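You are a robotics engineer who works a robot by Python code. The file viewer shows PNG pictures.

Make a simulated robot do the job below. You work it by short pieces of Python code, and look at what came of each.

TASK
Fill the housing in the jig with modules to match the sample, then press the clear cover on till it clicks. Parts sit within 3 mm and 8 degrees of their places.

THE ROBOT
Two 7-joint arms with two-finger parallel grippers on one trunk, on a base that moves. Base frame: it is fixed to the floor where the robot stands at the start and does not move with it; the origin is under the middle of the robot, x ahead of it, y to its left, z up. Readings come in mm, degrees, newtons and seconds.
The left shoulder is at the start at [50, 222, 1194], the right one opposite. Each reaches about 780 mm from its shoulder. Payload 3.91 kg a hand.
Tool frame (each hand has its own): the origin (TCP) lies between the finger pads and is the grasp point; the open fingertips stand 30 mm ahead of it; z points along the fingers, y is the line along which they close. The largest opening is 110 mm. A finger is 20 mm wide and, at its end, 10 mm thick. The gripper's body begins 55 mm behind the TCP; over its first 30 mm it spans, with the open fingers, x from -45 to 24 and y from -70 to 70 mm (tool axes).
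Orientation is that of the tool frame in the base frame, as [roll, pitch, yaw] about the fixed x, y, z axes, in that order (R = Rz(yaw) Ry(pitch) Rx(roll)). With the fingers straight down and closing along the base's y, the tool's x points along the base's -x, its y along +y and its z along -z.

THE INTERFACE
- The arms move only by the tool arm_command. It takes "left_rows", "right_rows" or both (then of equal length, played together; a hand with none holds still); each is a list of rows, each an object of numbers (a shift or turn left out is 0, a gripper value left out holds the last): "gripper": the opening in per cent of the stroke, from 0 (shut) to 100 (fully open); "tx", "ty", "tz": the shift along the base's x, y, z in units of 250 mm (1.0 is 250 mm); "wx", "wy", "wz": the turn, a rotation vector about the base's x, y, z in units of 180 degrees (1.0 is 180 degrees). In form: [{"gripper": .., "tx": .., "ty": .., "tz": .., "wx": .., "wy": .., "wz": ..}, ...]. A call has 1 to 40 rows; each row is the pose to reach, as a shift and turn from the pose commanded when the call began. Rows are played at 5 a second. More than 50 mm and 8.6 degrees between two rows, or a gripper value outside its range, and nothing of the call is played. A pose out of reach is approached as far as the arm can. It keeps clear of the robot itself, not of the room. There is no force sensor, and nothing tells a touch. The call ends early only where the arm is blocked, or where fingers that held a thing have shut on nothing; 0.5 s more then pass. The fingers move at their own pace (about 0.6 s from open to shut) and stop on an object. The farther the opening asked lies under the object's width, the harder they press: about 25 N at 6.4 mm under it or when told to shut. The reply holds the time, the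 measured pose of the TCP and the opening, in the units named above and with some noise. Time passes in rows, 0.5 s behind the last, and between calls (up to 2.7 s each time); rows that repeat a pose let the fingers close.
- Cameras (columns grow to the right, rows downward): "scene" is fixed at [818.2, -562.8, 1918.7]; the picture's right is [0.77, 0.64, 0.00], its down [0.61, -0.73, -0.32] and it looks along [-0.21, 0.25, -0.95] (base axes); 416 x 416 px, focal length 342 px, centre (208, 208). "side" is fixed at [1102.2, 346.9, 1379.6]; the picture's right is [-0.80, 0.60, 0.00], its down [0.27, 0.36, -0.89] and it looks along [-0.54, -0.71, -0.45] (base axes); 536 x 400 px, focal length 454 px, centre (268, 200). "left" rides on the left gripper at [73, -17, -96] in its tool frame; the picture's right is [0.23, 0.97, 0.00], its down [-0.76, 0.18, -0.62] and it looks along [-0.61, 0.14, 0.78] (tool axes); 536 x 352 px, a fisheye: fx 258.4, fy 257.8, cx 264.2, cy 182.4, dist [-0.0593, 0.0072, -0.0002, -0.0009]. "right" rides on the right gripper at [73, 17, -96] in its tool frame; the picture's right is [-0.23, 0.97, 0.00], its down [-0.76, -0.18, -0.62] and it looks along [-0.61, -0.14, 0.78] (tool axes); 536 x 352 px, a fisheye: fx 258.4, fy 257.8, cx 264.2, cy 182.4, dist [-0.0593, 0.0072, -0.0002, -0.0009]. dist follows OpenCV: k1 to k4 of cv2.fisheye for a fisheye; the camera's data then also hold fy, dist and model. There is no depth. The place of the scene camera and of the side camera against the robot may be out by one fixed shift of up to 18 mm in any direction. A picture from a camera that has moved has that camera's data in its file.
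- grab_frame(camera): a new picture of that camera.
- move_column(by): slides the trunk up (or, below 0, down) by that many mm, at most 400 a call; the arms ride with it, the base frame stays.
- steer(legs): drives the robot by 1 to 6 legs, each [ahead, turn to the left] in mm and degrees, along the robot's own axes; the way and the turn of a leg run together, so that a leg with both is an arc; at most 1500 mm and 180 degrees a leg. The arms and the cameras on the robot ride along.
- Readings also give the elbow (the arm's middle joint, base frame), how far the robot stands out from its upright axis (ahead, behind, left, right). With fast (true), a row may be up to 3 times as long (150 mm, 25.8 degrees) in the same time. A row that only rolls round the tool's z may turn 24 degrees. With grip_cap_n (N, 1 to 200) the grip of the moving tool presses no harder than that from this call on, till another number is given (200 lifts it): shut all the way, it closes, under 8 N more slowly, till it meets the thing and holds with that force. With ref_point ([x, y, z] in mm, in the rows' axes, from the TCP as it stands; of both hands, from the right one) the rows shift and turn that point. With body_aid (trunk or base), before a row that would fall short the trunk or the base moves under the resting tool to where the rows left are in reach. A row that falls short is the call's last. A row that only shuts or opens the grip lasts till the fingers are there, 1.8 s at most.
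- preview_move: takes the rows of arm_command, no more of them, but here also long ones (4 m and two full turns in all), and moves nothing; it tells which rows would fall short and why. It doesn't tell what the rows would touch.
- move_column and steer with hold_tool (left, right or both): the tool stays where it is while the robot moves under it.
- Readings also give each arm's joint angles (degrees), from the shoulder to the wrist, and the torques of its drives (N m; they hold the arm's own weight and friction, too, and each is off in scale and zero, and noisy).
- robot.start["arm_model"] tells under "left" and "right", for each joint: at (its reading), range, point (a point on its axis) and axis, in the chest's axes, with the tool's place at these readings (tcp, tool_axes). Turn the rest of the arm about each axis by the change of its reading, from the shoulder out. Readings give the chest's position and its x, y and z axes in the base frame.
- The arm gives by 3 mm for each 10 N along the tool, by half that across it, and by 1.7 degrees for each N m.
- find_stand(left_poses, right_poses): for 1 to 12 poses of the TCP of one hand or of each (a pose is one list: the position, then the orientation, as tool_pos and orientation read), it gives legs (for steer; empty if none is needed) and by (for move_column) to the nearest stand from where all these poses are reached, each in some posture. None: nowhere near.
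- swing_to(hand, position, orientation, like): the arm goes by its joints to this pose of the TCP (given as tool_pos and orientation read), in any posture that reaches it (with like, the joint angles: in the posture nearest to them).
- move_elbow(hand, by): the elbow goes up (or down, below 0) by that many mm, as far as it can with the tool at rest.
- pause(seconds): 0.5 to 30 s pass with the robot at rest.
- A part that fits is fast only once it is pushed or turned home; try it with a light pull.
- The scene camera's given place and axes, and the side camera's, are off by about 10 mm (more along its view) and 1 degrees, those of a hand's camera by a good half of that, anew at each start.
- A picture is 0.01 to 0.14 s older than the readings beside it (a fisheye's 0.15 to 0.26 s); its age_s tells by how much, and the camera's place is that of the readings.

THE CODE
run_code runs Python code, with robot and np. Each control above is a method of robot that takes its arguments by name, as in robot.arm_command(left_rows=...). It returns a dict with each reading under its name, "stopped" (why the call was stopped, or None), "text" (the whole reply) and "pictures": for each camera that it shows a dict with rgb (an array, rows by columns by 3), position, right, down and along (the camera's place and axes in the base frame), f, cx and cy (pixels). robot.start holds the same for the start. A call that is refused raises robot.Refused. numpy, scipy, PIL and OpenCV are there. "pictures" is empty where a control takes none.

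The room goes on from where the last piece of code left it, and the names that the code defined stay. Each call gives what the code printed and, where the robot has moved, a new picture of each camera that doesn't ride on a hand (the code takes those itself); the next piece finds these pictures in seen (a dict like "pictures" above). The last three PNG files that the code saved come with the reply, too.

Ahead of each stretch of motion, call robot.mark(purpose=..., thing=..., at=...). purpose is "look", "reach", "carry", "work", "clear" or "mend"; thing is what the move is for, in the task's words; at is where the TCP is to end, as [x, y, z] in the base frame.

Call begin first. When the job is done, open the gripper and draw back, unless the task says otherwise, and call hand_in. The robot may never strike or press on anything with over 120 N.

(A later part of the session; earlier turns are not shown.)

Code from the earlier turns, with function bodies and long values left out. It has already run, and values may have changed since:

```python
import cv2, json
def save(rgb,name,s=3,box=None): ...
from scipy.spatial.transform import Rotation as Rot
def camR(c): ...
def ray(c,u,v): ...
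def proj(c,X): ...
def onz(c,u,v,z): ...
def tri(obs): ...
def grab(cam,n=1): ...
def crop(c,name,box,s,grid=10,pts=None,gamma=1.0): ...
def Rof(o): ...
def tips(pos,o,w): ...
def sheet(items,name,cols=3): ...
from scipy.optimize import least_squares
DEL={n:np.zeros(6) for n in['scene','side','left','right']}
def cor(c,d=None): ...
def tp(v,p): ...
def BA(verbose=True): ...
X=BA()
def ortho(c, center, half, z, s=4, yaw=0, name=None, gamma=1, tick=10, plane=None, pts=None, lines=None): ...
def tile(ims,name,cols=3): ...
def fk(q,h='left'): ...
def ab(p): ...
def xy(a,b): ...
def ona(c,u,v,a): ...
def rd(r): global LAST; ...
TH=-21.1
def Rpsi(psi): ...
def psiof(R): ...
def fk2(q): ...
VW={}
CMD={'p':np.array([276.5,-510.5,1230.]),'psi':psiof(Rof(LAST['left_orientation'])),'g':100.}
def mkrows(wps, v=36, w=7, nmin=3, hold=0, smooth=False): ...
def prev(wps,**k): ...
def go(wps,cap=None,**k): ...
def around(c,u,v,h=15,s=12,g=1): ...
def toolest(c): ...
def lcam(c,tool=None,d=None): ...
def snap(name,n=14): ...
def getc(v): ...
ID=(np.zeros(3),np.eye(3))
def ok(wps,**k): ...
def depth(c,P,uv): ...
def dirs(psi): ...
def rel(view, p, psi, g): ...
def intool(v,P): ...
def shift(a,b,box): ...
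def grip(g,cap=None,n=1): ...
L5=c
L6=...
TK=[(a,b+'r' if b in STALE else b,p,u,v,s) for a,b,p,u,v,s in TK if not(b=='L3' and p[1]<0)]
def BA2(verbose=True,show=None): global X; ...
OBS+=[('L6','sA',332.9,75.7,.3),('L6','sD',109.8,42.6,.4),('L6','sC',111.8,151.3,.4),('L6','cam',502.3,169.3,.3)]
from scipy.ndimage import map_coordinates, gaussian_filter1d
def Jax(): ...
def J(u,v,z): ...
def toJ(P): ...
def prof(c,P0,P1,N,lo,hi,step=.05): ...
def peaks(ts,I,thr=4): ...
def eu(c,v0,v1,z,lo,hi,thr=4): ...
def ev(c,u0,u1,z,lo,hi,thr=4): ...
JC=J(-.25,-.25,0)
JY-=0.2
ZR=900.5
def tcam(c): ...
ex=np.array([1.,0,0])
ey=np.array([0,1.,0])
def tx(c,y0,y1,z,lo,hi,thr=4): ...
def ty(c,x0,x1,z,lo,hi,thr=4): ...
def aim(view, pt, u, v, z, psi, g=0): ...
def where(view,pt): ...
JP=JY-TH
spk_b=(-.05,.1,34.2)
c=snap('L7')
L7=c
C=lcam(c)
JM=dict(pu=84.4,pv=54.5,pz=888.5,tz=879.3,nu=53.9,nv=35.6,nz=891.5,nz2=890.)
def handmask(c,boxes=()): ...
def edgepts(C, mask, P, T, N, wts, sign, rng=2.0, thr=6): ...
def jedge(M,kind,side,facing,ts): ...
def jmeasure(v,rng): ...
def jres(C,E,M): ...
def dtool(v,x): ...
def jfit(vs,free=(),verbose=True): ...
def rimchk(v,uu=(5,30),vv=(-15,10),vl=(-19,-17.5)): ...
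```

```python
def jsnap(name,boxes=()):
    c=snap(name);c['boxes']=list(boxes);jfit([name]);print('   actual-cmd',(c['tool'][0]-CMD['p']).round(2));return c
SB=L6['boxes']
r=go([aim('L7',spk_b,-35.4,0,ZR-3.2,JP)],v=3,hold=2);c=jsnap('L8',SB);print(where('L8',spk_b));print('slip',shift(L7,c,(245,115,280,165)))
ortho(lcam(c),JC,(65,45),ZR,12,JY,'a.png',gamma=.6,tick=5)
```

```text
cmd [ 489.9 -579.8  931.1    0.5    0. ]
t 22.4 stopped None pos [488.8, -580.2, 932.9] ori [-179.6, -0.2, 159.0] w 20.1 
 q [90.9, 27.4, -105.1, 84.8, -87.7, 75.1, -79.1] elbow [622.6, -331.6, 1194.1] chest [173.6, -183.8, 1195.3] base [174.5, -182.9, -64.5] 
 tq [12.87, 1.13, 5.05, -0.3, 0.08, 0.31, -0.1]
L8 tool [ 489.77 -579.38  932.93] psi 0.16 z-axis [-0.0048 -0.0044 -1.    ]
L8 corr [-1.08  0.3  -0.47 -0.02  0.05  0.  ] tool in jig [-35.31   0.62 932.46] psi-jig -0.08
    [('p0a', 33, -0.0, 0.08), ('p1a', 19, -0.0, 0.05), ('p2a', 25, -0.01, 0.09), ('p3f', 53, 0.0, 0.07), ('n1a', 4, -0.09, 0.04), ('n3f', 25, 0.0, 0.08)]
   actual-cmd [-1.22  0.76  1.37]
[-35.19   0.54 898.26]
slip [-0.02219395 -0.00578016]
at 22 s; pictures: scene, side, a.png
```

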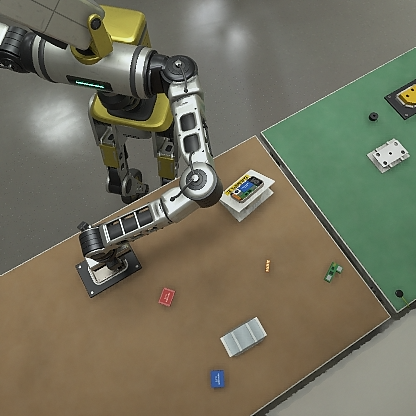

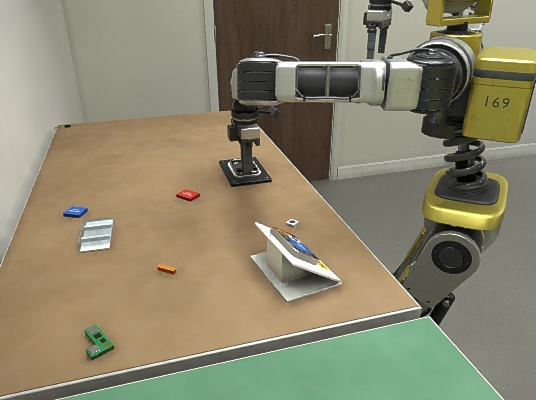

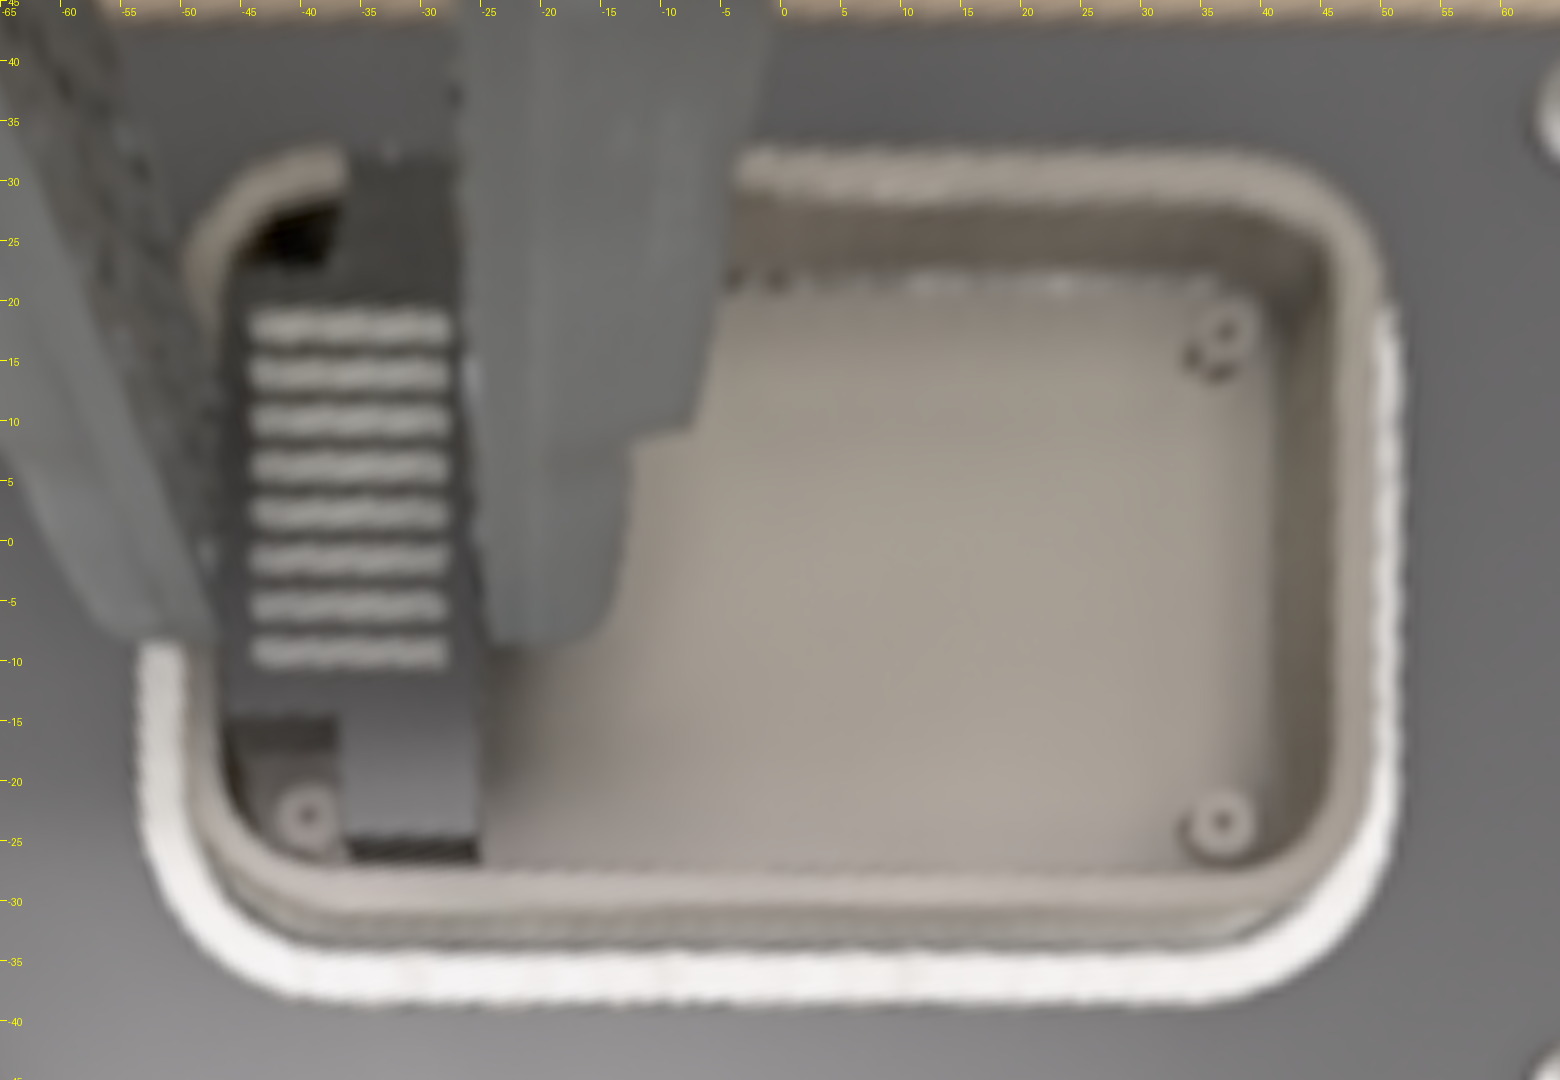

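```python
def nudge(du,dv,dz,dpsi=0,g=None):
    r_,u_=Jax();return (*(CMD['p']+du*r_+dv*u_+[0,0,dz]),CMD['psi']+dpsi,CMD['g'] if g is None else g)
r=go([nudge(-.8,-.3,.9)],v=1,nmin=2)
robot.mark(purpose='clear',thing='speaker module',at=[489,-579,932])
r=grip(24,n=2);c=jsnap('L9',SB)
ortho(lcam(c),JC,(65,45),ZR,12,JY,'a.png',gamma=.6,tick=5)
```

```text
cmd [ 489.9 -579.   932.     0.5    0. ]
t 23.3 stopped None pos [488.5, -577.5, 932.5] ori [-179.6, -0.2, 159.0] w 20.2 
 q [91.0, 27.6, -105.1, 85.3, -87.7, 75.1, -78.8] elbow [623.0, -330.0, 1192.1] chest [173.8, -183.9, 1195.2] base [174.6, -182.9, -64.5] 
 tq [13.47, 0.98, 5.74, -0.13, 0.27, 0.32, -0.13]
t 24.3 stopped None pos [488.8, -577.3, 932.1] ori [179.8, 0.1, 159.2] w 26.1 
 q [91.0, 27.3, -105.3, 85.0, -87.8, 75.6, -78.7] elbow [618.7, -330.9, 1191.8] chest [173.9, -183.8, 1195.3] base [174.5, -182.9, -64.5] 
 tq [14.13, 0.41, 6.33, -0.04, 0.19, 0.02, -0.11]
L9 tool [ 489.77 -577.38  932.  ] psi 0.26 z-axis [ 0.0023  0.0033 -1.    ]
L9 corr [-0.87 -0.37  0.16 -0.06  0.03 -0.04] tool in jig [-36.63   0.35 932.16] psi-jig -0.02
    [('p0a', 33, -0.0, 0.07), ('p1a', 16, 0.01, 0.07), ('p2a', 27, 0.0, 0.09), ('p3f', 53, 0.0, 0.08), ('n1a', 4, 0.06, 0.08), ('n3f', 25, -0.0, 0.08)]
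   actual-cmd [-1.01  1.23  0.16]
at 24 s; pictures: scene, side, a.png
```

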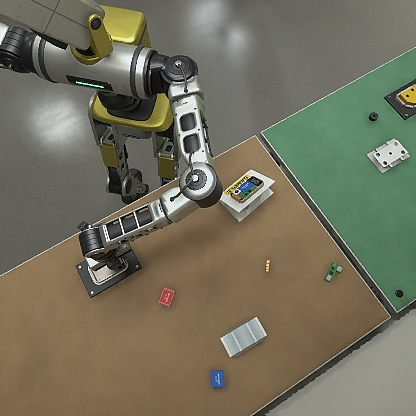

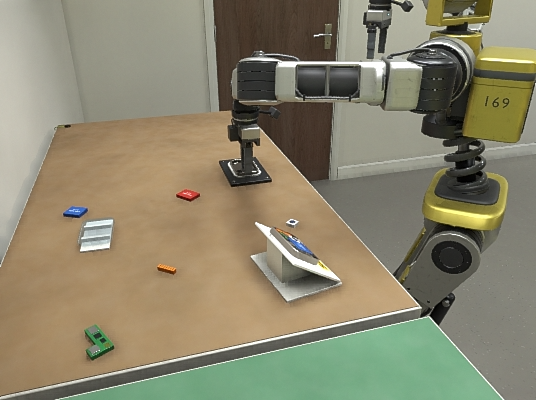

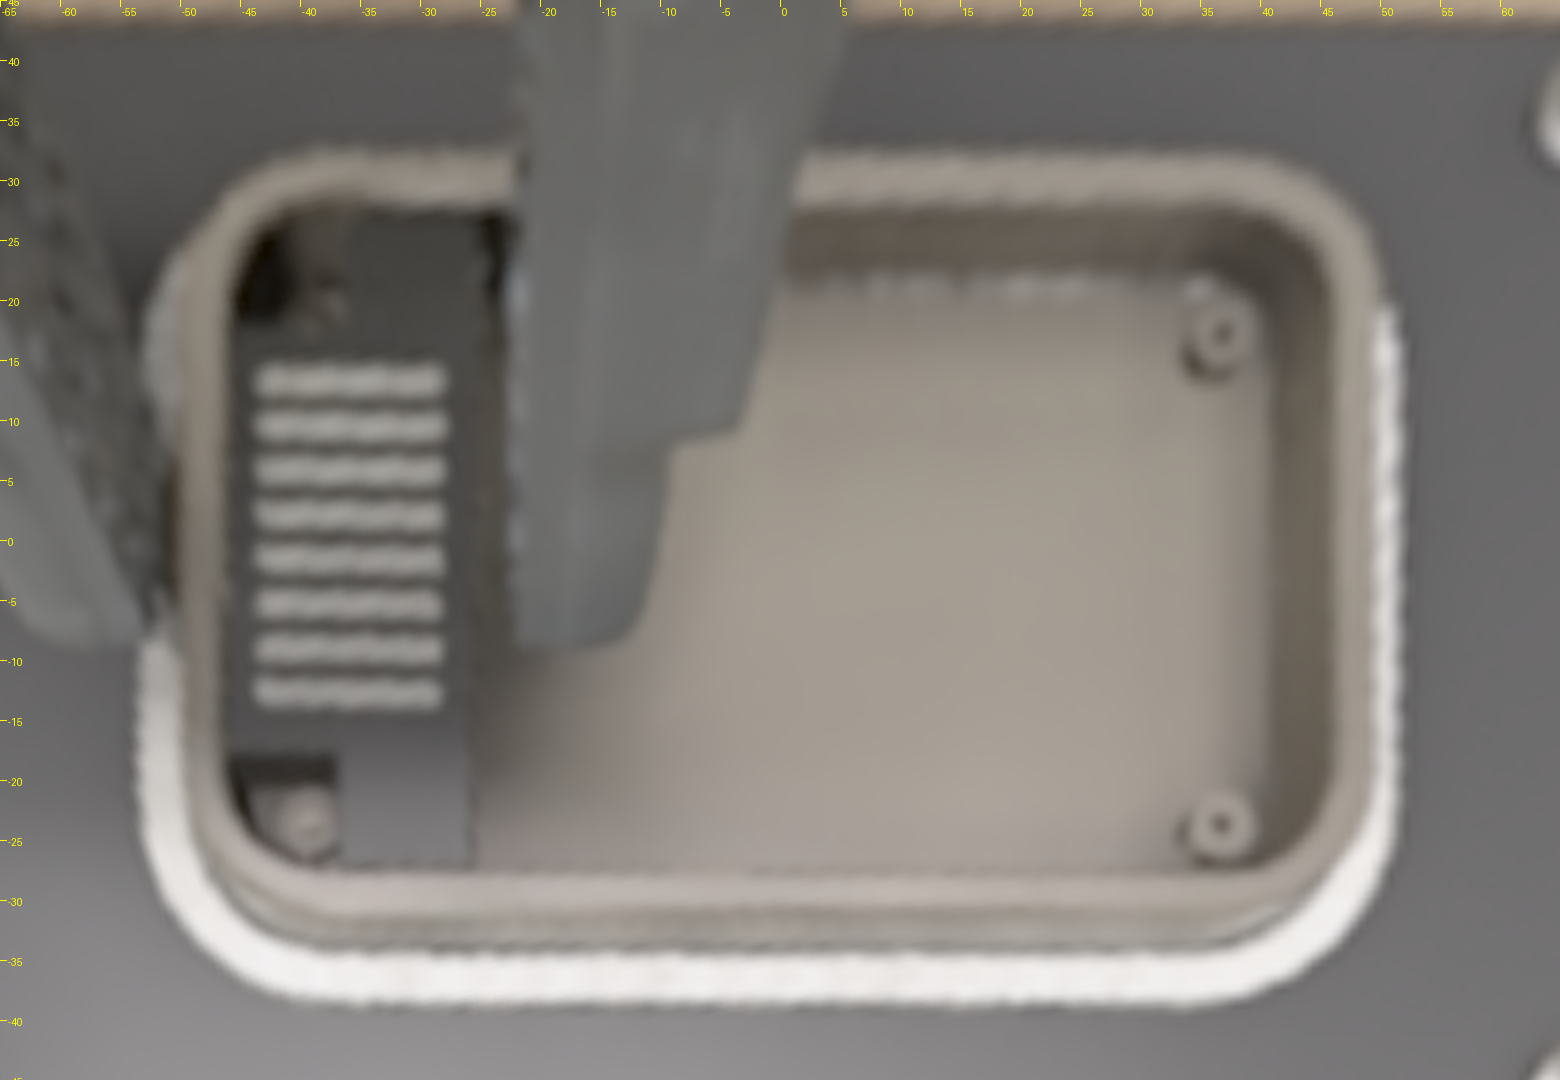

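```python
C=lcam(VW['L9'])
for z in(900.5,):
    print('slots',ev(C,-41,-30,z,-20,19,8));print('grille',eu(C,-13,-2,z,-52,-24),eu(C,2,14,z,-52,-24),eu(C,-26,-19,z,-39,-23,2));print('ends',ev(C,-35,-28,z,-32,-24,2),ev(C,-35,-28,z,23,34,2))
print(X['orange']);p0=CMD['p']
wp=[(p0[0]+3,p0[1]+2,968,3,24),(740,-420,990,90,26),(850.5,-317,943,143,28)]
if ok(wp):
    robot.mark(purpose='reach',thing='orange module',at=[850,-317,915])
    r=go(wp,hold=2);c=snap('L10');L10=c;save(np.clip(c['rgb'],0,255),'a.png',2)
    p,R=c['tool'];ortho(lcam(c),p,(30,30),887.5,16,TH+psiof(R),'b.png',tick=5,gamma=.8)
    D10=grab('side',16);D10['name']='side';crop(D10,'c.png',(140,230,195,285),16,grid=5,gamma=.8)
```

```text
slots [(-13.8, 43), (-11.75, -44), (-10.1, 44), (-8.05, -44), (-6.4, 44), (-4.35, -44), (-2.7, 44), (-0.65, -44), (1.0, 45), (3.05, -44), (4.7, 45), (6.75, -45), (8.4, 44), (10.45, -44), (12.1, 43), (14.3, -45)]
grille [(-50.95, -9), (-48.85, 4), (-46.8, -21), (-43.5, 27), (-28.25, -28)] [(-51.65, 5), (-49.6, 15), (-46.35, -29), (-43.5, 30), (-28.05, -30)] [(-37.9, -8), (-36.4, 11), (-26.2, -11), (-25.0, 8), (-23.55, 2)]
ends [(-31.15, 35), (-27.9, -52), (-26.5, 4)] [(28.1, 34), (32.05, -23)]
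[ 850.19861258 -317.75277069  888.83124541]
24 rows: every row is in reach
cmd [ 850.5 -317.   943.   143.    28. ]
t 29.6 stopped None pos [850.3, -314.7, 942.0] ori [179.8, -0.2, -58.1] w 29.3 
 q [95.0, 78.5, -108.5, 73.6, -85.0, 77.2, 1.1] elbow [691.6, -82.8, 1192.2] chest [173.9, -184.8, 1192.8] base [174.5, -182.9, -64.5] 
 tq [8.92, -1.3, 6.28, -0.28, 0.1, 0.08, -0.14]
L10 tool [ 850.33 -314.82  942.18] psi 143.0 z-axis [-0.0006 -0.0026 -1.    ]
at 30 s; pictures: scene, side, a.png, b.png, c.png
```

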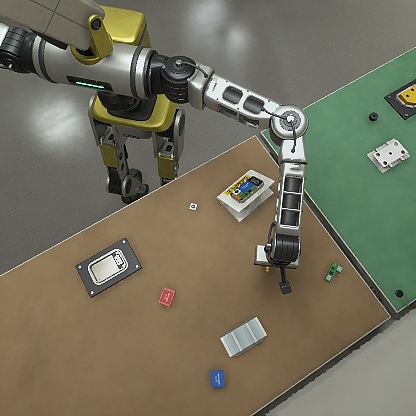

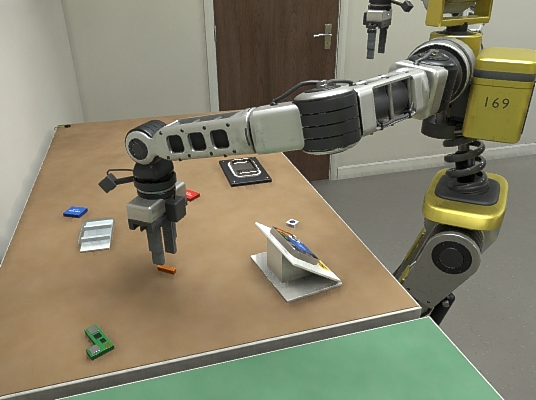

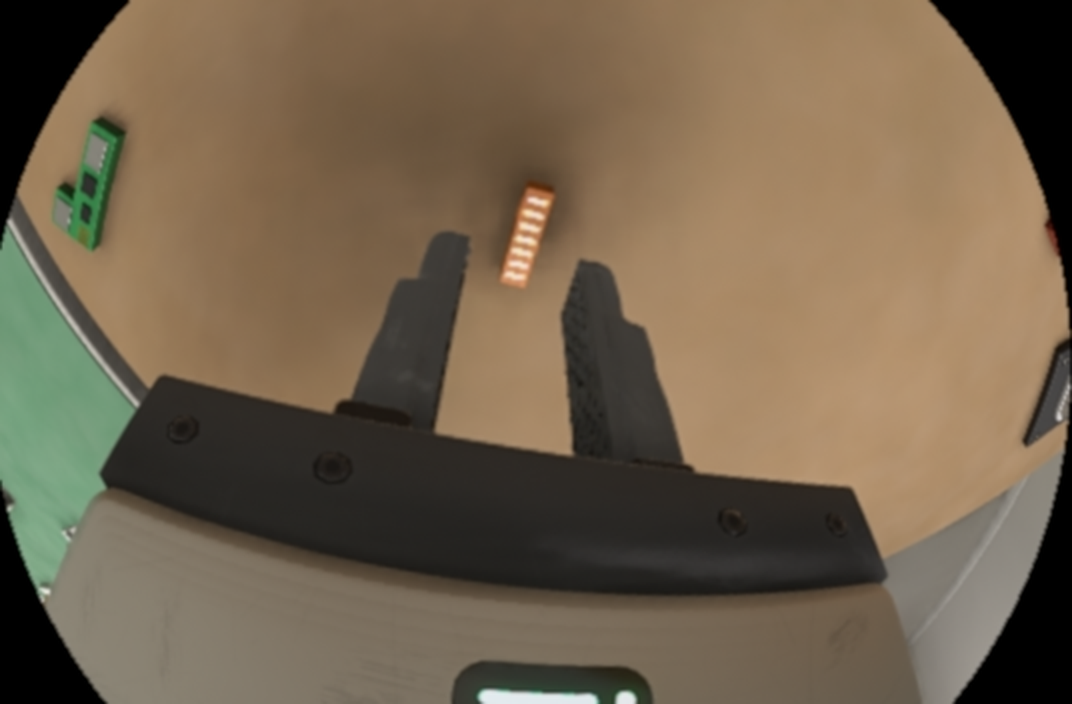

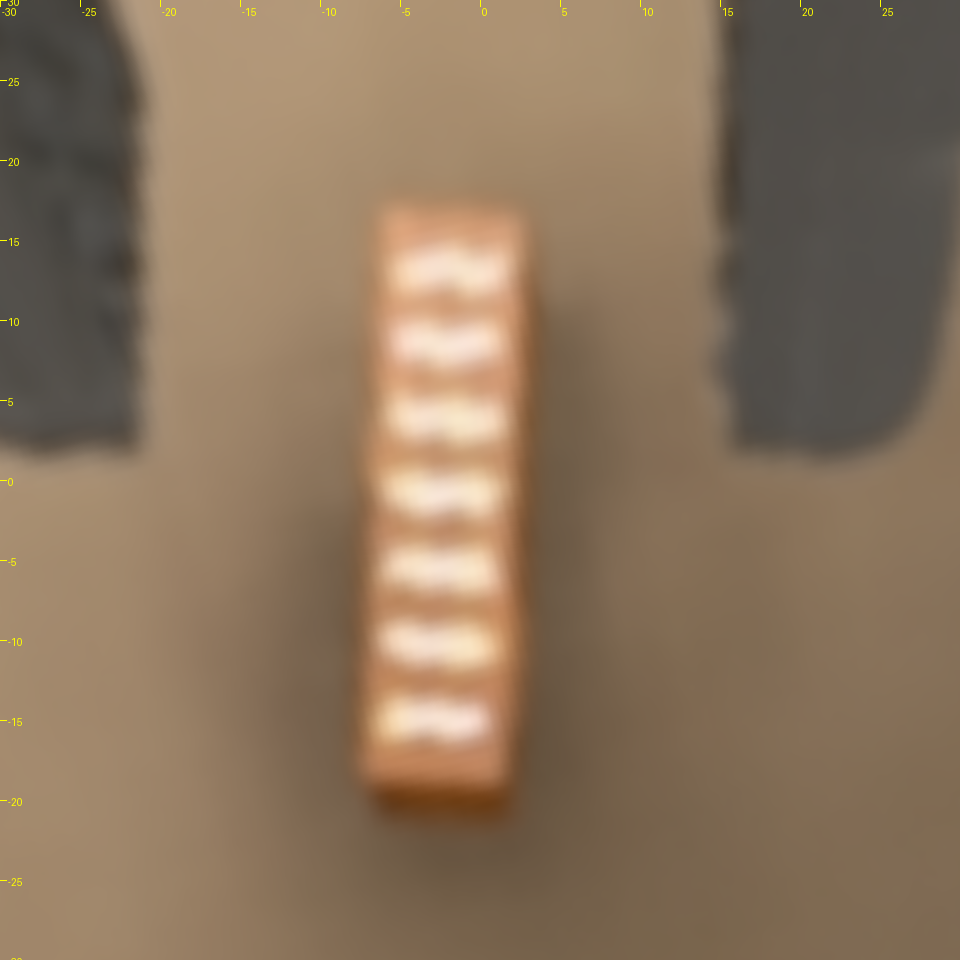

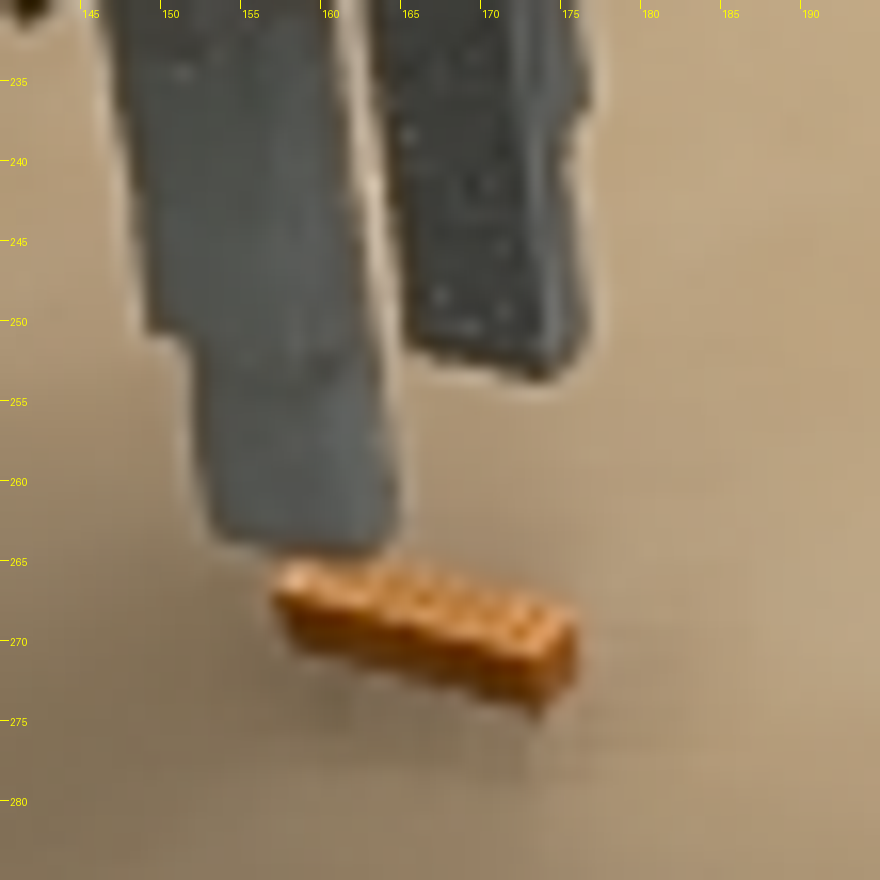

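```python
def rectm(v,z,x0,x1,y0,y1,m=3,thr=3):
    # edges of a roughly tool-aligned rectangle, in the ortho picture's axes
    c=VW[v];p,R=c['tool'];f,r_=dirs(psiof(R));o=np.array([p[0],p[1],z]);C=lcam(c);ym=(y0+y1)/2;xm=(x0+x1)/2
    for a,b in((y0+1.5,ym),(ym,y1-1.5)): print('y',(a+b)/2,'left',peaks(*prof(C,o+a*f,o+b*f,r_,x0-m,x0+m),thr),'right',peaks(*prof(C,o+a*f,o+b*f,r_,x1-m,x1+m),thr))
    for a,b in((x0+1.5,xm),(xm,x1-1.5)): print('x',(a+b)/2,'near',peaks(*prof(C,o+a*r_,o+b*r_,f,y0-m-2,y0+m),thr),'far',peaks(*prof(C,o+a*r_,o+b*r_,f,y1-m,y1+m),thr))
    d=C['position']-o;print('camera',round(d@r_,2),round(d@f,2),round(d[2],2))
def opt(v,x,y,z):
    p,R=VW[v]['tool'];f,r_=dirs(psiof(R));return np.array([p[0],p[1],z])+x*r_+y*f
rectm('L10',887.5,-7,2.3,-19,17.2)
C=lcam(L10);Dc=cor(D10)
for (x,y),q in[((1.8,-19.1),(157.0,267.2)),((2.8,17.1),(173.5,271.2)),((-6.4,17.3),(176,268.2))]:
    print(tri([(C,*proj(C,opt('L10',x,y,887.5))),(Dc,*q)]))
p,R=L10['tool'];print(proj(Dc,p+R@[10,15.1,30]),proj(Dc,p+R@[-10,15.1,30]),'seen (165.2,251.9) (173.6,254.1)')
print(depth(Dc,opt('L10',2.8,17.1,887.5),(173.7,274.9)))
crop(L10,'a.png',(20,50,75,130),10,grid=5,pts=proj(C,np.array([X['ch1'],X['ch2'],X['bt'],X['bb']])))
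```

```text
y -9.2 left [(-6.6, 41)] right [(1.7, -43)]
y 7.3999999999999995 left [(-5.95, 35)] right [(2.2, -47)]
x -3.925 near [(-21.2, -12), (-18.9, 42), (-16.35, 46)] far [(14.55, -26), (16.85, -18)]
x -0.7750000000000001 near [(-21.3, -10), (-18.95, 43), (-16.35, 41)] far [(14.6, -34), (16.65, -19)]
camera 13.8 -69.99 152.94
(array([ 862.89793125, -330.36041006,  887.87742015]), [np.float64(0.8413548163710498), np.float64(0.8413548163710328)])
(array([ 844.84035658, -299.51119028,  888.61906895]), [np.float64(0.7214199335821894), np.float64(0.7214199335820877)])
(array([ 837.283034  , -304.42570252,  889.2560732 ]), [np.float64(0.7423040476079801), np.float64(0.7423040476079499)])
[165.77516942 251.99453696] [175.14896457 254.13333622] seen (165.2,251.9) (173.6,254.1)
(np.float64(7.4), np.float64(1.358703005284146))
at 30 s; pictures: a.png
```

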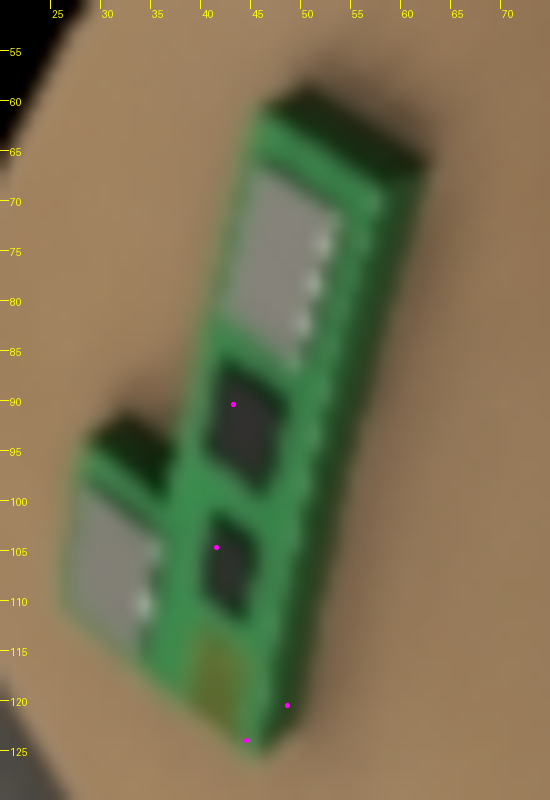

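```python
old=DEL['left'].copy()
OBS+=[('L10','ch1',44.7,92.5,.4),('L10','ch2',43,106.5,.4),('L10','bt',45.5,125.8,.6)]
for n,(x,y),q in[('o1',(1.6,-19.0),(157.0,267.2)),('o2',(2.75,16.65),(173.5,271.2)),('o3',(-5.9,16.9),(176,268.2))]:
    OBS+=[('L10',n,*proj(C,opt('L10',x,y,887.5)),.3),('D0',n,*q,.4)]
OBS+=[('L10','orange',*proj(C,opt('L10',-2.16,-1.1,887.5)),.3)]
TK+=[('D0','L10',(10,15.1,30),165.2,251.9,.4)]
BA2(show=['o1','o2','o3','orange','cam','ch1','ch2','bt','bb','k1','sA','blue'])
print(old,tcam(L5)['position'])
jfit(['L6','L7','L8','L9'],('pu','pv','nu','nv'));rimchk('L9')
```

```text
left [ 2.73  4.15  0.21  0.34 -0.12  0.06] +- [0.25 0.28 0.41 0.1  0.08 0.07]
bb [ 996.6 -187.8  879.6] [0.6 0.6 0.7]
blue [ 915.7 -652.2  888. ] [1.1 1.6 1.2]
bt [ 996.6 -187.7  886.4] [0.6 0.6 0.7]
cam [ 556.7 -308.8  888.6] [0.6 0.6 0.6]
ch1 [1008.8 -219.7  887.6] [0.6 0.6 0.6]
ch2 [1006.  -205.5  887.5] [0.6 0.6 0.6]
k1 [ 865.3 -190.9  888. ] [0.5 0.5 0.5]
o1 [ 862.3 -330.4  887.5] [0.5 0.5 1. ]
o2 [ 844.6 -299.7  888.1] [0.5 0.5 0.8]
o3 [ 837.4 -304.3  888.8] [0.5 0.5 0.8]
orange [ 849.9 -317.5  888.7] [0.5 0.5 0.9]
sA [ 460.5 -527.2  890.3] [0.5 0.4 0.7]
fing [ 0.4 -0.1  0.9  0.5  0.2  0.  -0.3  0.9  0.5  0.  -0.2 -0.3 -0.7  0.3 -0.  -0.4  0.1 -0.2 -0.7  0.9]
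big []
{'L0': [-0.04, -0.12, 0.06, -0.05, -0.0, -0.02], 'L1': [0.29, 0.34, -0.04, 0.0, -0.02, 0.17], 'L10': [0.43, -0.21, 0.07, -0.0, -0.02, -0.03], 'L2': [-0.19, -2.05, 0.47, -0.05, -0.01, -0.22], 'L2r': [0.1, 0.0, -0.12, 0.0, -0.0, 0.0], 'L3': [0.2, -1.21, 0.17, -0.0, 0.02, 0.07], 'L3r': [-0.23, -0.04, 0.18, 0.0, 0.01, -0.0], 'L4': [0.19, 0.94, 2.55, -0.0, 0.0, 0.02], 'L4r': [-0.21, 0.2, -0.09, 0.0, 0.0, -0.0], 'L6': [-0.18, -0.09, -0.3, 0.03, -0.0, -0.02]}
[ 2.65378821  4.09606756  0.50883904  0.34953103 -0.1586085   0.08190067] [ 70.32987347 -13.568382   -98.41836422]
L6 corr [-0.4   0.03 -0.2  -0.    0.01  0.04] tool in jig [-37.36  -2.   944.94] psi-jig -0.05
    [('p0a', 33, 0.01, 0.06), ('p1a', 18, -0.0, 0.06), ('p2a', 20, 0.0, 0.06), ('p3f', 53, 0.0, 0.05), ('n3f', 26, 0.01, 0.07)]
L7 corr [-0.5   0.4  -0.52  0.02  0.06  0.04] tool in jig [-34.33   0.26 937.72] psi-jig 0.0
    [('p0a', 33, -0.0, 0.08), ('p1a', 19, -0.0, 0.08), ('p2a', 25, 0.0, 0.04), ('p3f', 53, -0.0, 0.06), ('n1a', 4, 0.0, 0.07), ('n3f', 26, 0.01, 0.08)]
L8 corr [-0.98  0.34 -0.51 -0.01  0.05  0.04] tool in jig [-35.39   0.7  932.42] psi-jig -0.04
    [('p0a', 33, -0.0, 0.07), ('p1a', 19, 0.0, 0.06), ('p2a', 25, -0.01, 0.07), ('p3f', 53, -0.0, 0.06), ('n1a', 4, -0.05, 0.05), ('n3f', 26, 0.01, 0.08)]
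L9 corr [-0.76 -0.32  0.11 -0.05  0.03 -0.  ] tool in jig [-36.72   0.43 932.11] psi-jig 0.02
    [('p0a', 33, 0.0, 0.07), ('p1a', 17, -0.01, 0.07), ('p2a', 27, -0.0, 0.09), ('p3f', 53, -0.01, 0.08), ('n1a', 4, 0.1, 0.09), ('n3f', 26, -0.0, 0.1)]
{'pu': 84.39, 'pv': 54.31, 'pz': 888.5, 'tz': 879.3, 'nu': 55.52, 'nv': 35.95, 'nz': 891.5, 'nz2': 890.0}
near [(-32.1, -8), (-30.45, 26), (-28.25, -23), (-26.9, 4)] 
far [(28.15, 27), (32.1, -28)] 
right [(46.45, 29), (49.65, 51), (51.5, -77)] 
left [(-50.1, -51), (-46.7, -39)]
at 30 s; pictures: none, as the robot has not moved
```

```python
rectm('L10',888,-7,2.3,-19,17.2,thr=15)
oc=opt('L10',-2.15,-1.3,888);print(oc)
robot.mark(purpose='reach',thing='orange module',at=[850,-317,915])
r=go([(oc[0],oc[1]-.9,915.2,143-2.0,17)],v=10,hold=2);c=snap('L11');L11=c
rectm('L11',888,-4.4,4.4,-18,18,thr=8)
p,R=c['tool'];ortho(lcam(c),p,(30,30),888,14,TH+psiof(R),'b.png',tick=5,gamma=.8)
```

```text
y -9.2 left [(-6.5, 42)] right [(1.8, -43)]
y 7.3999999999999995 left [(-5.85, 35)] right [(2.3, -46)]
x -3.925 near [(-19.15, 42), (-16.4, 55)] far [(14.55, -19), (16.55, -18)]
x -0.7750000000000001 near [(-19.2, 43), (-16.4, 48)] far [(14.55, -28), (16.4, -19)]
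camera 13.74 -70.12 152.8
[ 849.62306064 -317.26955704  888.        ]
cmd [ 849.6 -318.2  915.2  141.    17. ]
t 31.1 stopped None pos [850.0, -317.0, 915.0] ori [-180.0, 0.0, -60.1] w 19.3 
 q [91.3, 77.0, -109.4, 72.2, -84.0, 72.9, -0.9] elbow [691.8, -92.6, 1190.0] chest [173.9, -184.7, 1192.8] base [174.5, -182.9, -64.5] 
 tq [8.66, 0.43, 5.92, -0.24, 0.11, -0.08, -0.09]
L11 tool [ 850.09 -317.31  915.01] psi 141.08 z-axis [-0.      0.0008 -1.    ]
y -8.25 left [(-4.5, 46)] right [(3.15, -36), (4.1, -38)]
y 8.25 left [(-4.1, 37)] right [(4.15, -39)]
x -1.4500000000000002 near [(-21.85, -9), (-19.1, 16), (-15.65, 58)] far [(15.45, -15), (16.5, -17)]
x 1.4500000000000002 near [(-21.9, -9), (-19.0, 19), (-15.8, 49)] far [(15.4, -15), (16.35, -16)]
camera 13.53 -70.39 125.39
at 31 s; pictures: scene, side, b.png
```

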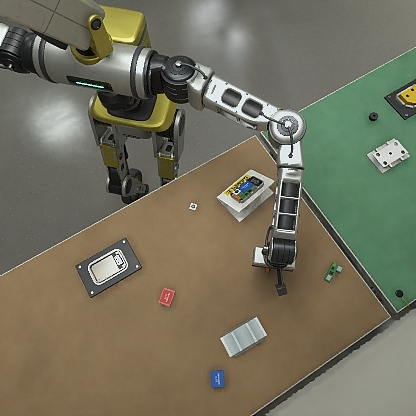

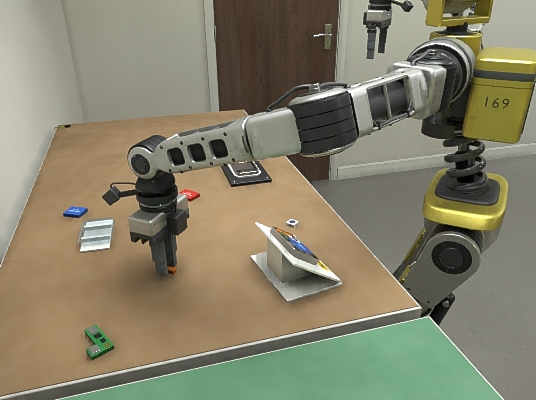

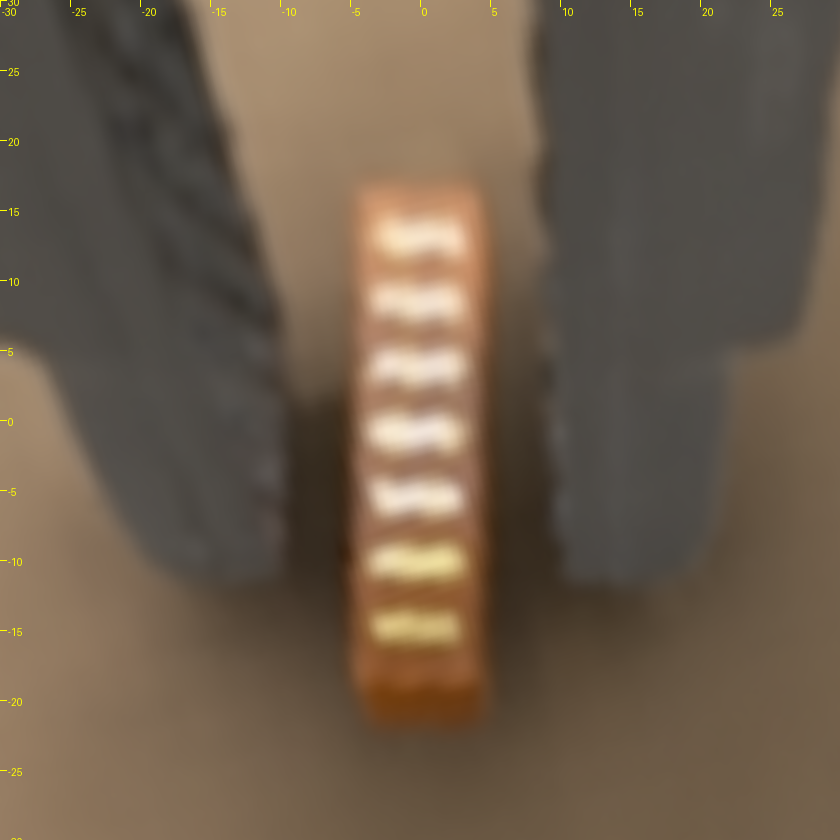

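```python
r=grip(0,12);c=snap('L12');L12=c
print(tx(c,-2.5,2.5,27.3,16,25),tx(c,-2,2,27.3,-20,-14))
p0=CMD['p'];t=J(40.4,0,0)-[-1.4,1.2,0]-1.3*Jax()[1]
wp=[(p0[0]-3,p0[1]-3,950,142,0),(640,-500,985,163,0),(t[0]+6,t[1]+5,962,180+JP,0),(t[0],t[1],939,180+JP,0)]
if 7<r['left_width']<10.5 and ok(wp):
    robot.mark(purpose='carry',thing='orange module',at=[461,-650,933])
    r=go(wp,hold=2);OB=[((-19,21),(-5,5),(26,36))];c=jsnap('L13',OB);L13=c
    print(tx(c,-2.5,2.5,27.3,16,25),tx(c,-2,2,27.3,-20,-14),ty(c,13,18,27.3,-8,8))
    rimchk('L13',(-20,15),(17.5,19),(-10,10))
    ortho(lcam(c),JC,(65,45),ZR,12,JY,'a.png',gamma=.6,tick=5)
```

```text
t 32.1 stopped None pos [850.0, -316.8, 914.9] ori [-180.0, 0.0, -60.1] w 8.3 
 q [91.3, 77.0, -109.4, 72.2, -84.0, 72.9, -0.9] elbow [691.8, -92.6, 1190.0] chest [174.0, -184.7, 1192.8] base [174.6, -182.9, -64.5] 
 tq [8.83, 0.14, 5.84, -0.48, 0.14, 0.01, -0.12]
L12 tool [ 850.12 -317.18  914.95] psi 141.09 z-axis [ 0.      0.0007 -1.    ]
[(16.3, -4), (19.0, -8), (21.65, 9)] [(-18.6, -4), (-14.65, 52)]
18 rows: every row is in reach
cmd [ 461.3 -650.3  939.   180.2    0. ]
t 36.2 stopped None pos [461.4, -650.2, 939.6] ori [-179.9, -0.1, -21.2] w 8.2 
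 q [90.8, 11.2, -105.6, 61.5, -82.0, 77.0, 92.8] elbow [558.6, -384.7, 1191.1] chest [174.6, -183.1, 1194.7] base [174.5, -182.9, -64.5] 
 tq [15.22, 0.63, 5.68, -0.36, 0.1, -0.03, -0.12]
L13 tool [ 461.77 -650.15  940.2 ] psi 179.86 z-axis [ 0.003   0.0011 -1.    ]
L13 corr [-0.1   0.45  0.33  0.05  0.03  0.03] tool in jig [ 40.29   0.53 940.53] psi-jig 179.66
    [('p0a', 19, 0.0, 0.1), ('p1a', 33, 0.0, 0.06), ('p2f', 53, 0.0, 0.1), ('p3a', 27, 0.0, 0.07), ('n2f', 26, 0.0, 0.11)]
   actual-cmd [0.35 0.65 1.53]
[(18.35, 6), (21.95, -24)] [(-19.0, -27), (-16.6, 11), (-14.5, 37)] [(-7.6, -11), (-5.35, 26), (-4.05, -17), (4.65, -21), (6.6, 19)]
near [(-31.45, 49), (-28.2, -59)] 
far [(27.75, -14), (29.0, 9), (31.35, -89), (33.65, -4)] 
right [(45.7, 4), (47.15, -7), (49.05, 20), (49.95, 20)] 
left [(-51.15, 56), (-47.45, -84), (-45.5, 22), (-44.05, 46)]
at 36 s; pictures: scene, side, a.png
```

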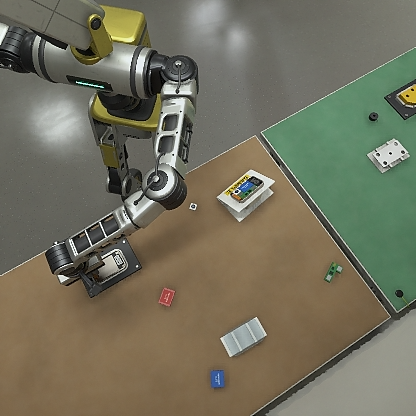

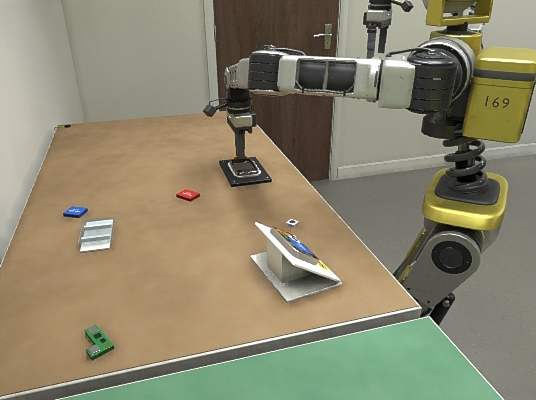

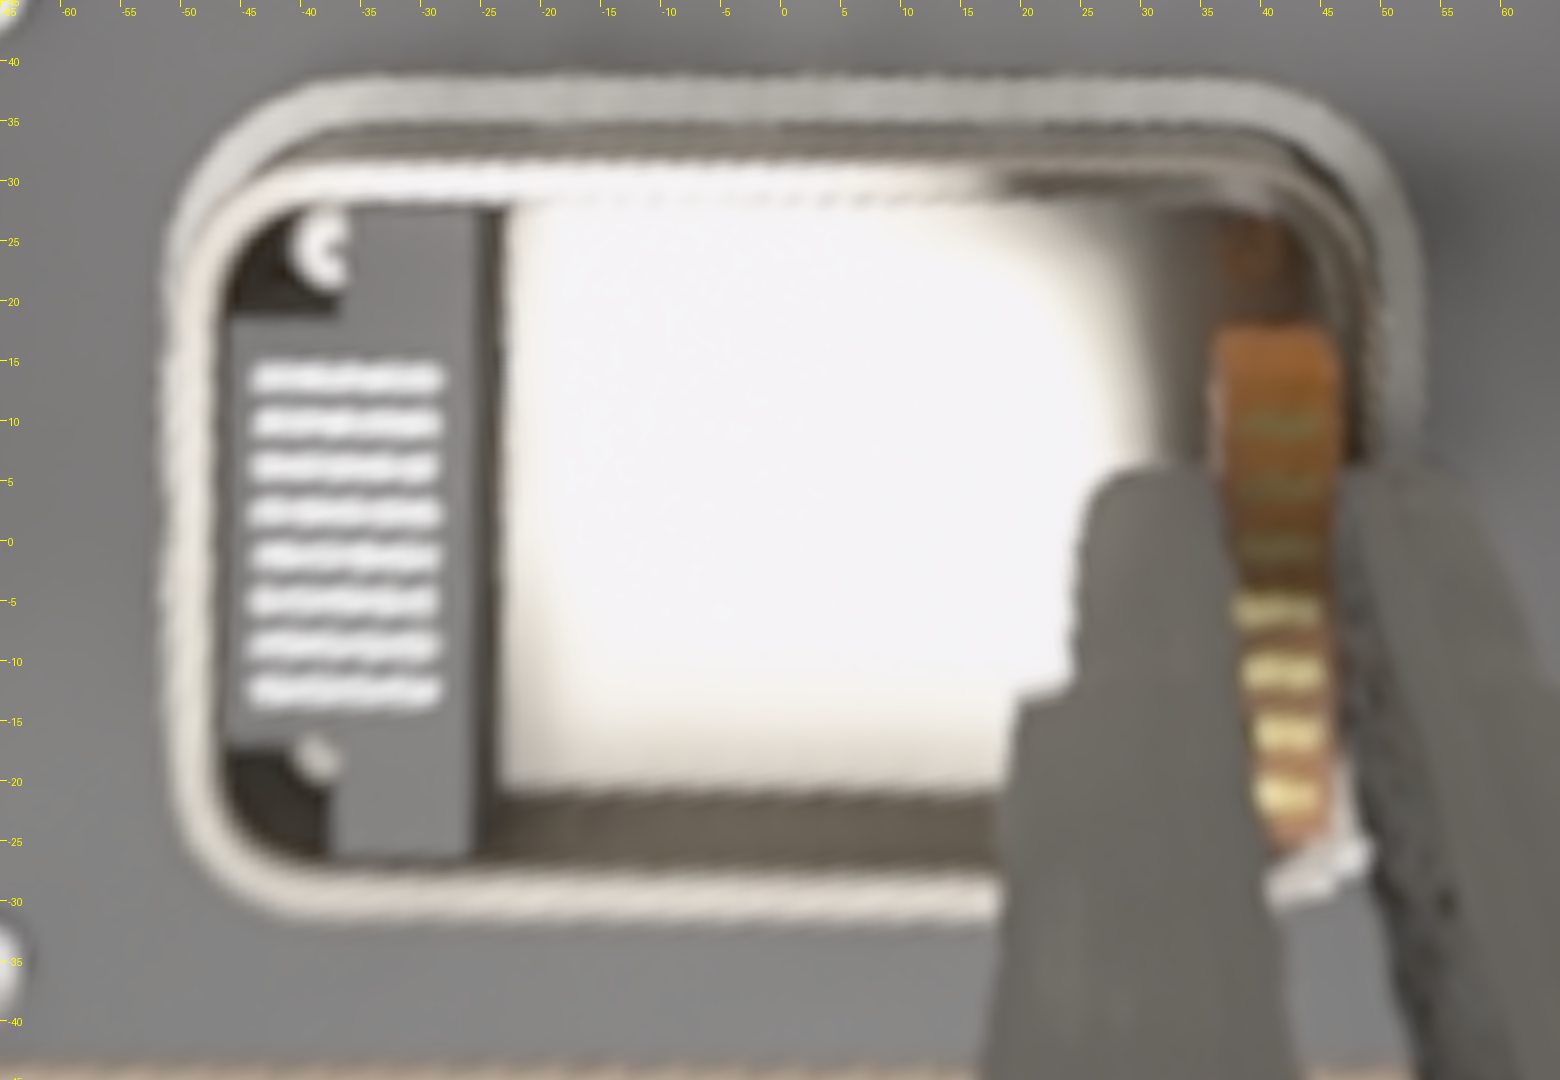

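```python
JM['tz']=879.6
def jglobal(vs,free=('pu','pv','pz','nu','nv')):
    global JC,JY,JP
    Es=[jmeasure(v,2) for v in vs];JC0=JC.copy();JY0=JY;n=6*len(vs)
    x=np.r_[np.zeros(n),0,0,0,[JM[k] for k in free]];m0=x[n+3:].copy()
    def f(x):
        global JC,JY
        JC=JC0+[x[n],x[n+1],0];JY=JY0+x[n+2];M={**JM,**dict(zip(free,x[n+3:]))}
        return np.concatenate([np.concatenate(jres(lcam(VW[v],dtool(v,x[6*i:])),Es[i],M))/.35 for i,v in enumerate(vs)]+[(x[:n].reshape(-1,6)/[.4,.4,.4,.06,.06,.07]).ravel(),(x[n+3:]-m0)/2])
    s=least_squares(f,x,loss='soft_l1');x=s.x;f(x);JP=JY-TH;JM.update(zip(free,x[n+3:]))
    print('JC',JC.round(2),'JY',round(JY,3),{k:round(float(v),2) for k,v in JM.items()},np.sqrt(np.diag(np.linalg.inv(s.jac.T@s.jac)))[n:].round(2))
    for i,v in enumerate(vs):
        VW[v]['tool']=dtool(v,x[6*i:]);print(v,x[6*i:6*i+6].round(2),toJ(VW[v]['tool'][0]).round(2),'cam',toJ(lcam(VW[v])['position']).round(1))
JV=['L6','L7','L8','L9','L13'];jglobal(JV)
for z in(901,902):
  for v in('L9','L13'):
    C=lcam(VW[v]);print(z,v,'near',ev(C,-34,-28,z,-33,-25,8),'far',ev(C,-34,-28,z,25,33,8),'left',eu(C,-14,14,z,-52,-45,8),'right',eu(C,-14,14,z,44,52,8) if v=='L9' else '')
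    s=[p[0] for p in ev(C,-41,-31,z,-15.5,16,15)];g=[p[0] for p in eu(C,-13,13,z,-44.8,-27,15)];print('   grille v',len(s),np.mean(s).round(2),'pitch',np.polyfit(np.arange(len(s))//2,s,1)[0].round(3),'u',g)
tile([ortho(lcam(VW[v]),J(u,w,0),6,895,30,JY,gamma=.6,tick=1) for v,u,w in[('L7',-40,-21.5),('L7',40,-21.5),('L7',40,21.5),('L13',-40,21.5),('L13',-40,-21.5),('L13',40,21.5)]],'a.png')
crop(L13,'b.png',(235,75,295,180),10,grid=5,gamma=.6)
```

```text
JC [ 476.05 -612.06    0.  ] JY -20.901 {'pu': 84.38, 'pv': 54.3, 'pz': 888.68, 'tz': 879.6, 'nu': 55.55, 'nv': 35.89, 'nz': 891.5, 'nz2': 890.0} [0.27 0.25 0.04 0.36 0.26 0.67 0.13 0.27]
L6 [ 0.17 -0.19 -0.05  0.    0.01 -0.  ] [-37.36  -1.97 945.09] cam [ -24.3  -71.9 1043.8]
L7 [ 0.05  0.18 -0.36  0.02  0.05  0.01] [-34.31   0.28 937.88] cam [ -21.2  -69.6 1036.7]
L8 [-0.42  0.12 -0.35 -0.    0.05  0.01] [-35.37   0.72 932.59] cam [ -22.5  -69.3 1031.3]
L9 [-0.2  -0.53  0.26 -0.05  0.03 -0.03] [-36.72   0.45 932.26] cam [ -22.8  -69.9 1030.6]
L13 [ 0.36  0.26  0.46  0.06  0.01 -0.  ] [ 40.31   0.5  940.66] cam [  27.5   70.7 1039.3]
901 L9 near [(-31.3, 35), (-28.0, -51)] far [(27.85, 36), (31.8, -23)] left [(-49.5, 9), (-46.55, -24)] right [(46.3, 29), (49.5, 49), (51.4, -78)]
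   grille v 16 0.05 pitch 3.704 u [-43.55, -28.2]
901 L13 near [(-31.1, 42), (-27.95, -59), (-25.85, 19)] far [(26.9, -8), (28.45, 104), (31.45, -95)] left [(-50.95, 57), (-47.3, -82), (-45.45, 20)] right 
   grille v 16 0.61 pitch 3.71 u [-43.8, -28.4]
902 L9 near [(-31.6, 35), (-28.35, -51)] far [(27.1, 36), (31.05, -23)] left [(-49.3, 10), (-46.35, -24)] right [(45.75, 30), (48.95, 50), (50.85, -79)]
   grille v 16 -0.49 pitch 3.676 u [-43.35, -28.15]
902 L13 near [(-30.35, 42), (-27.25, -59), (-25.3, 16)] far [(28.75, 104), (31.75, -96)] left [(-50.35, 57), (-46.75, -82), (-45.15, 10)] right 
   grille v 16 1.12 pitch 3.685 u [-43.25, -28.0]
at 36 s; pictures: a.png, b.png
```

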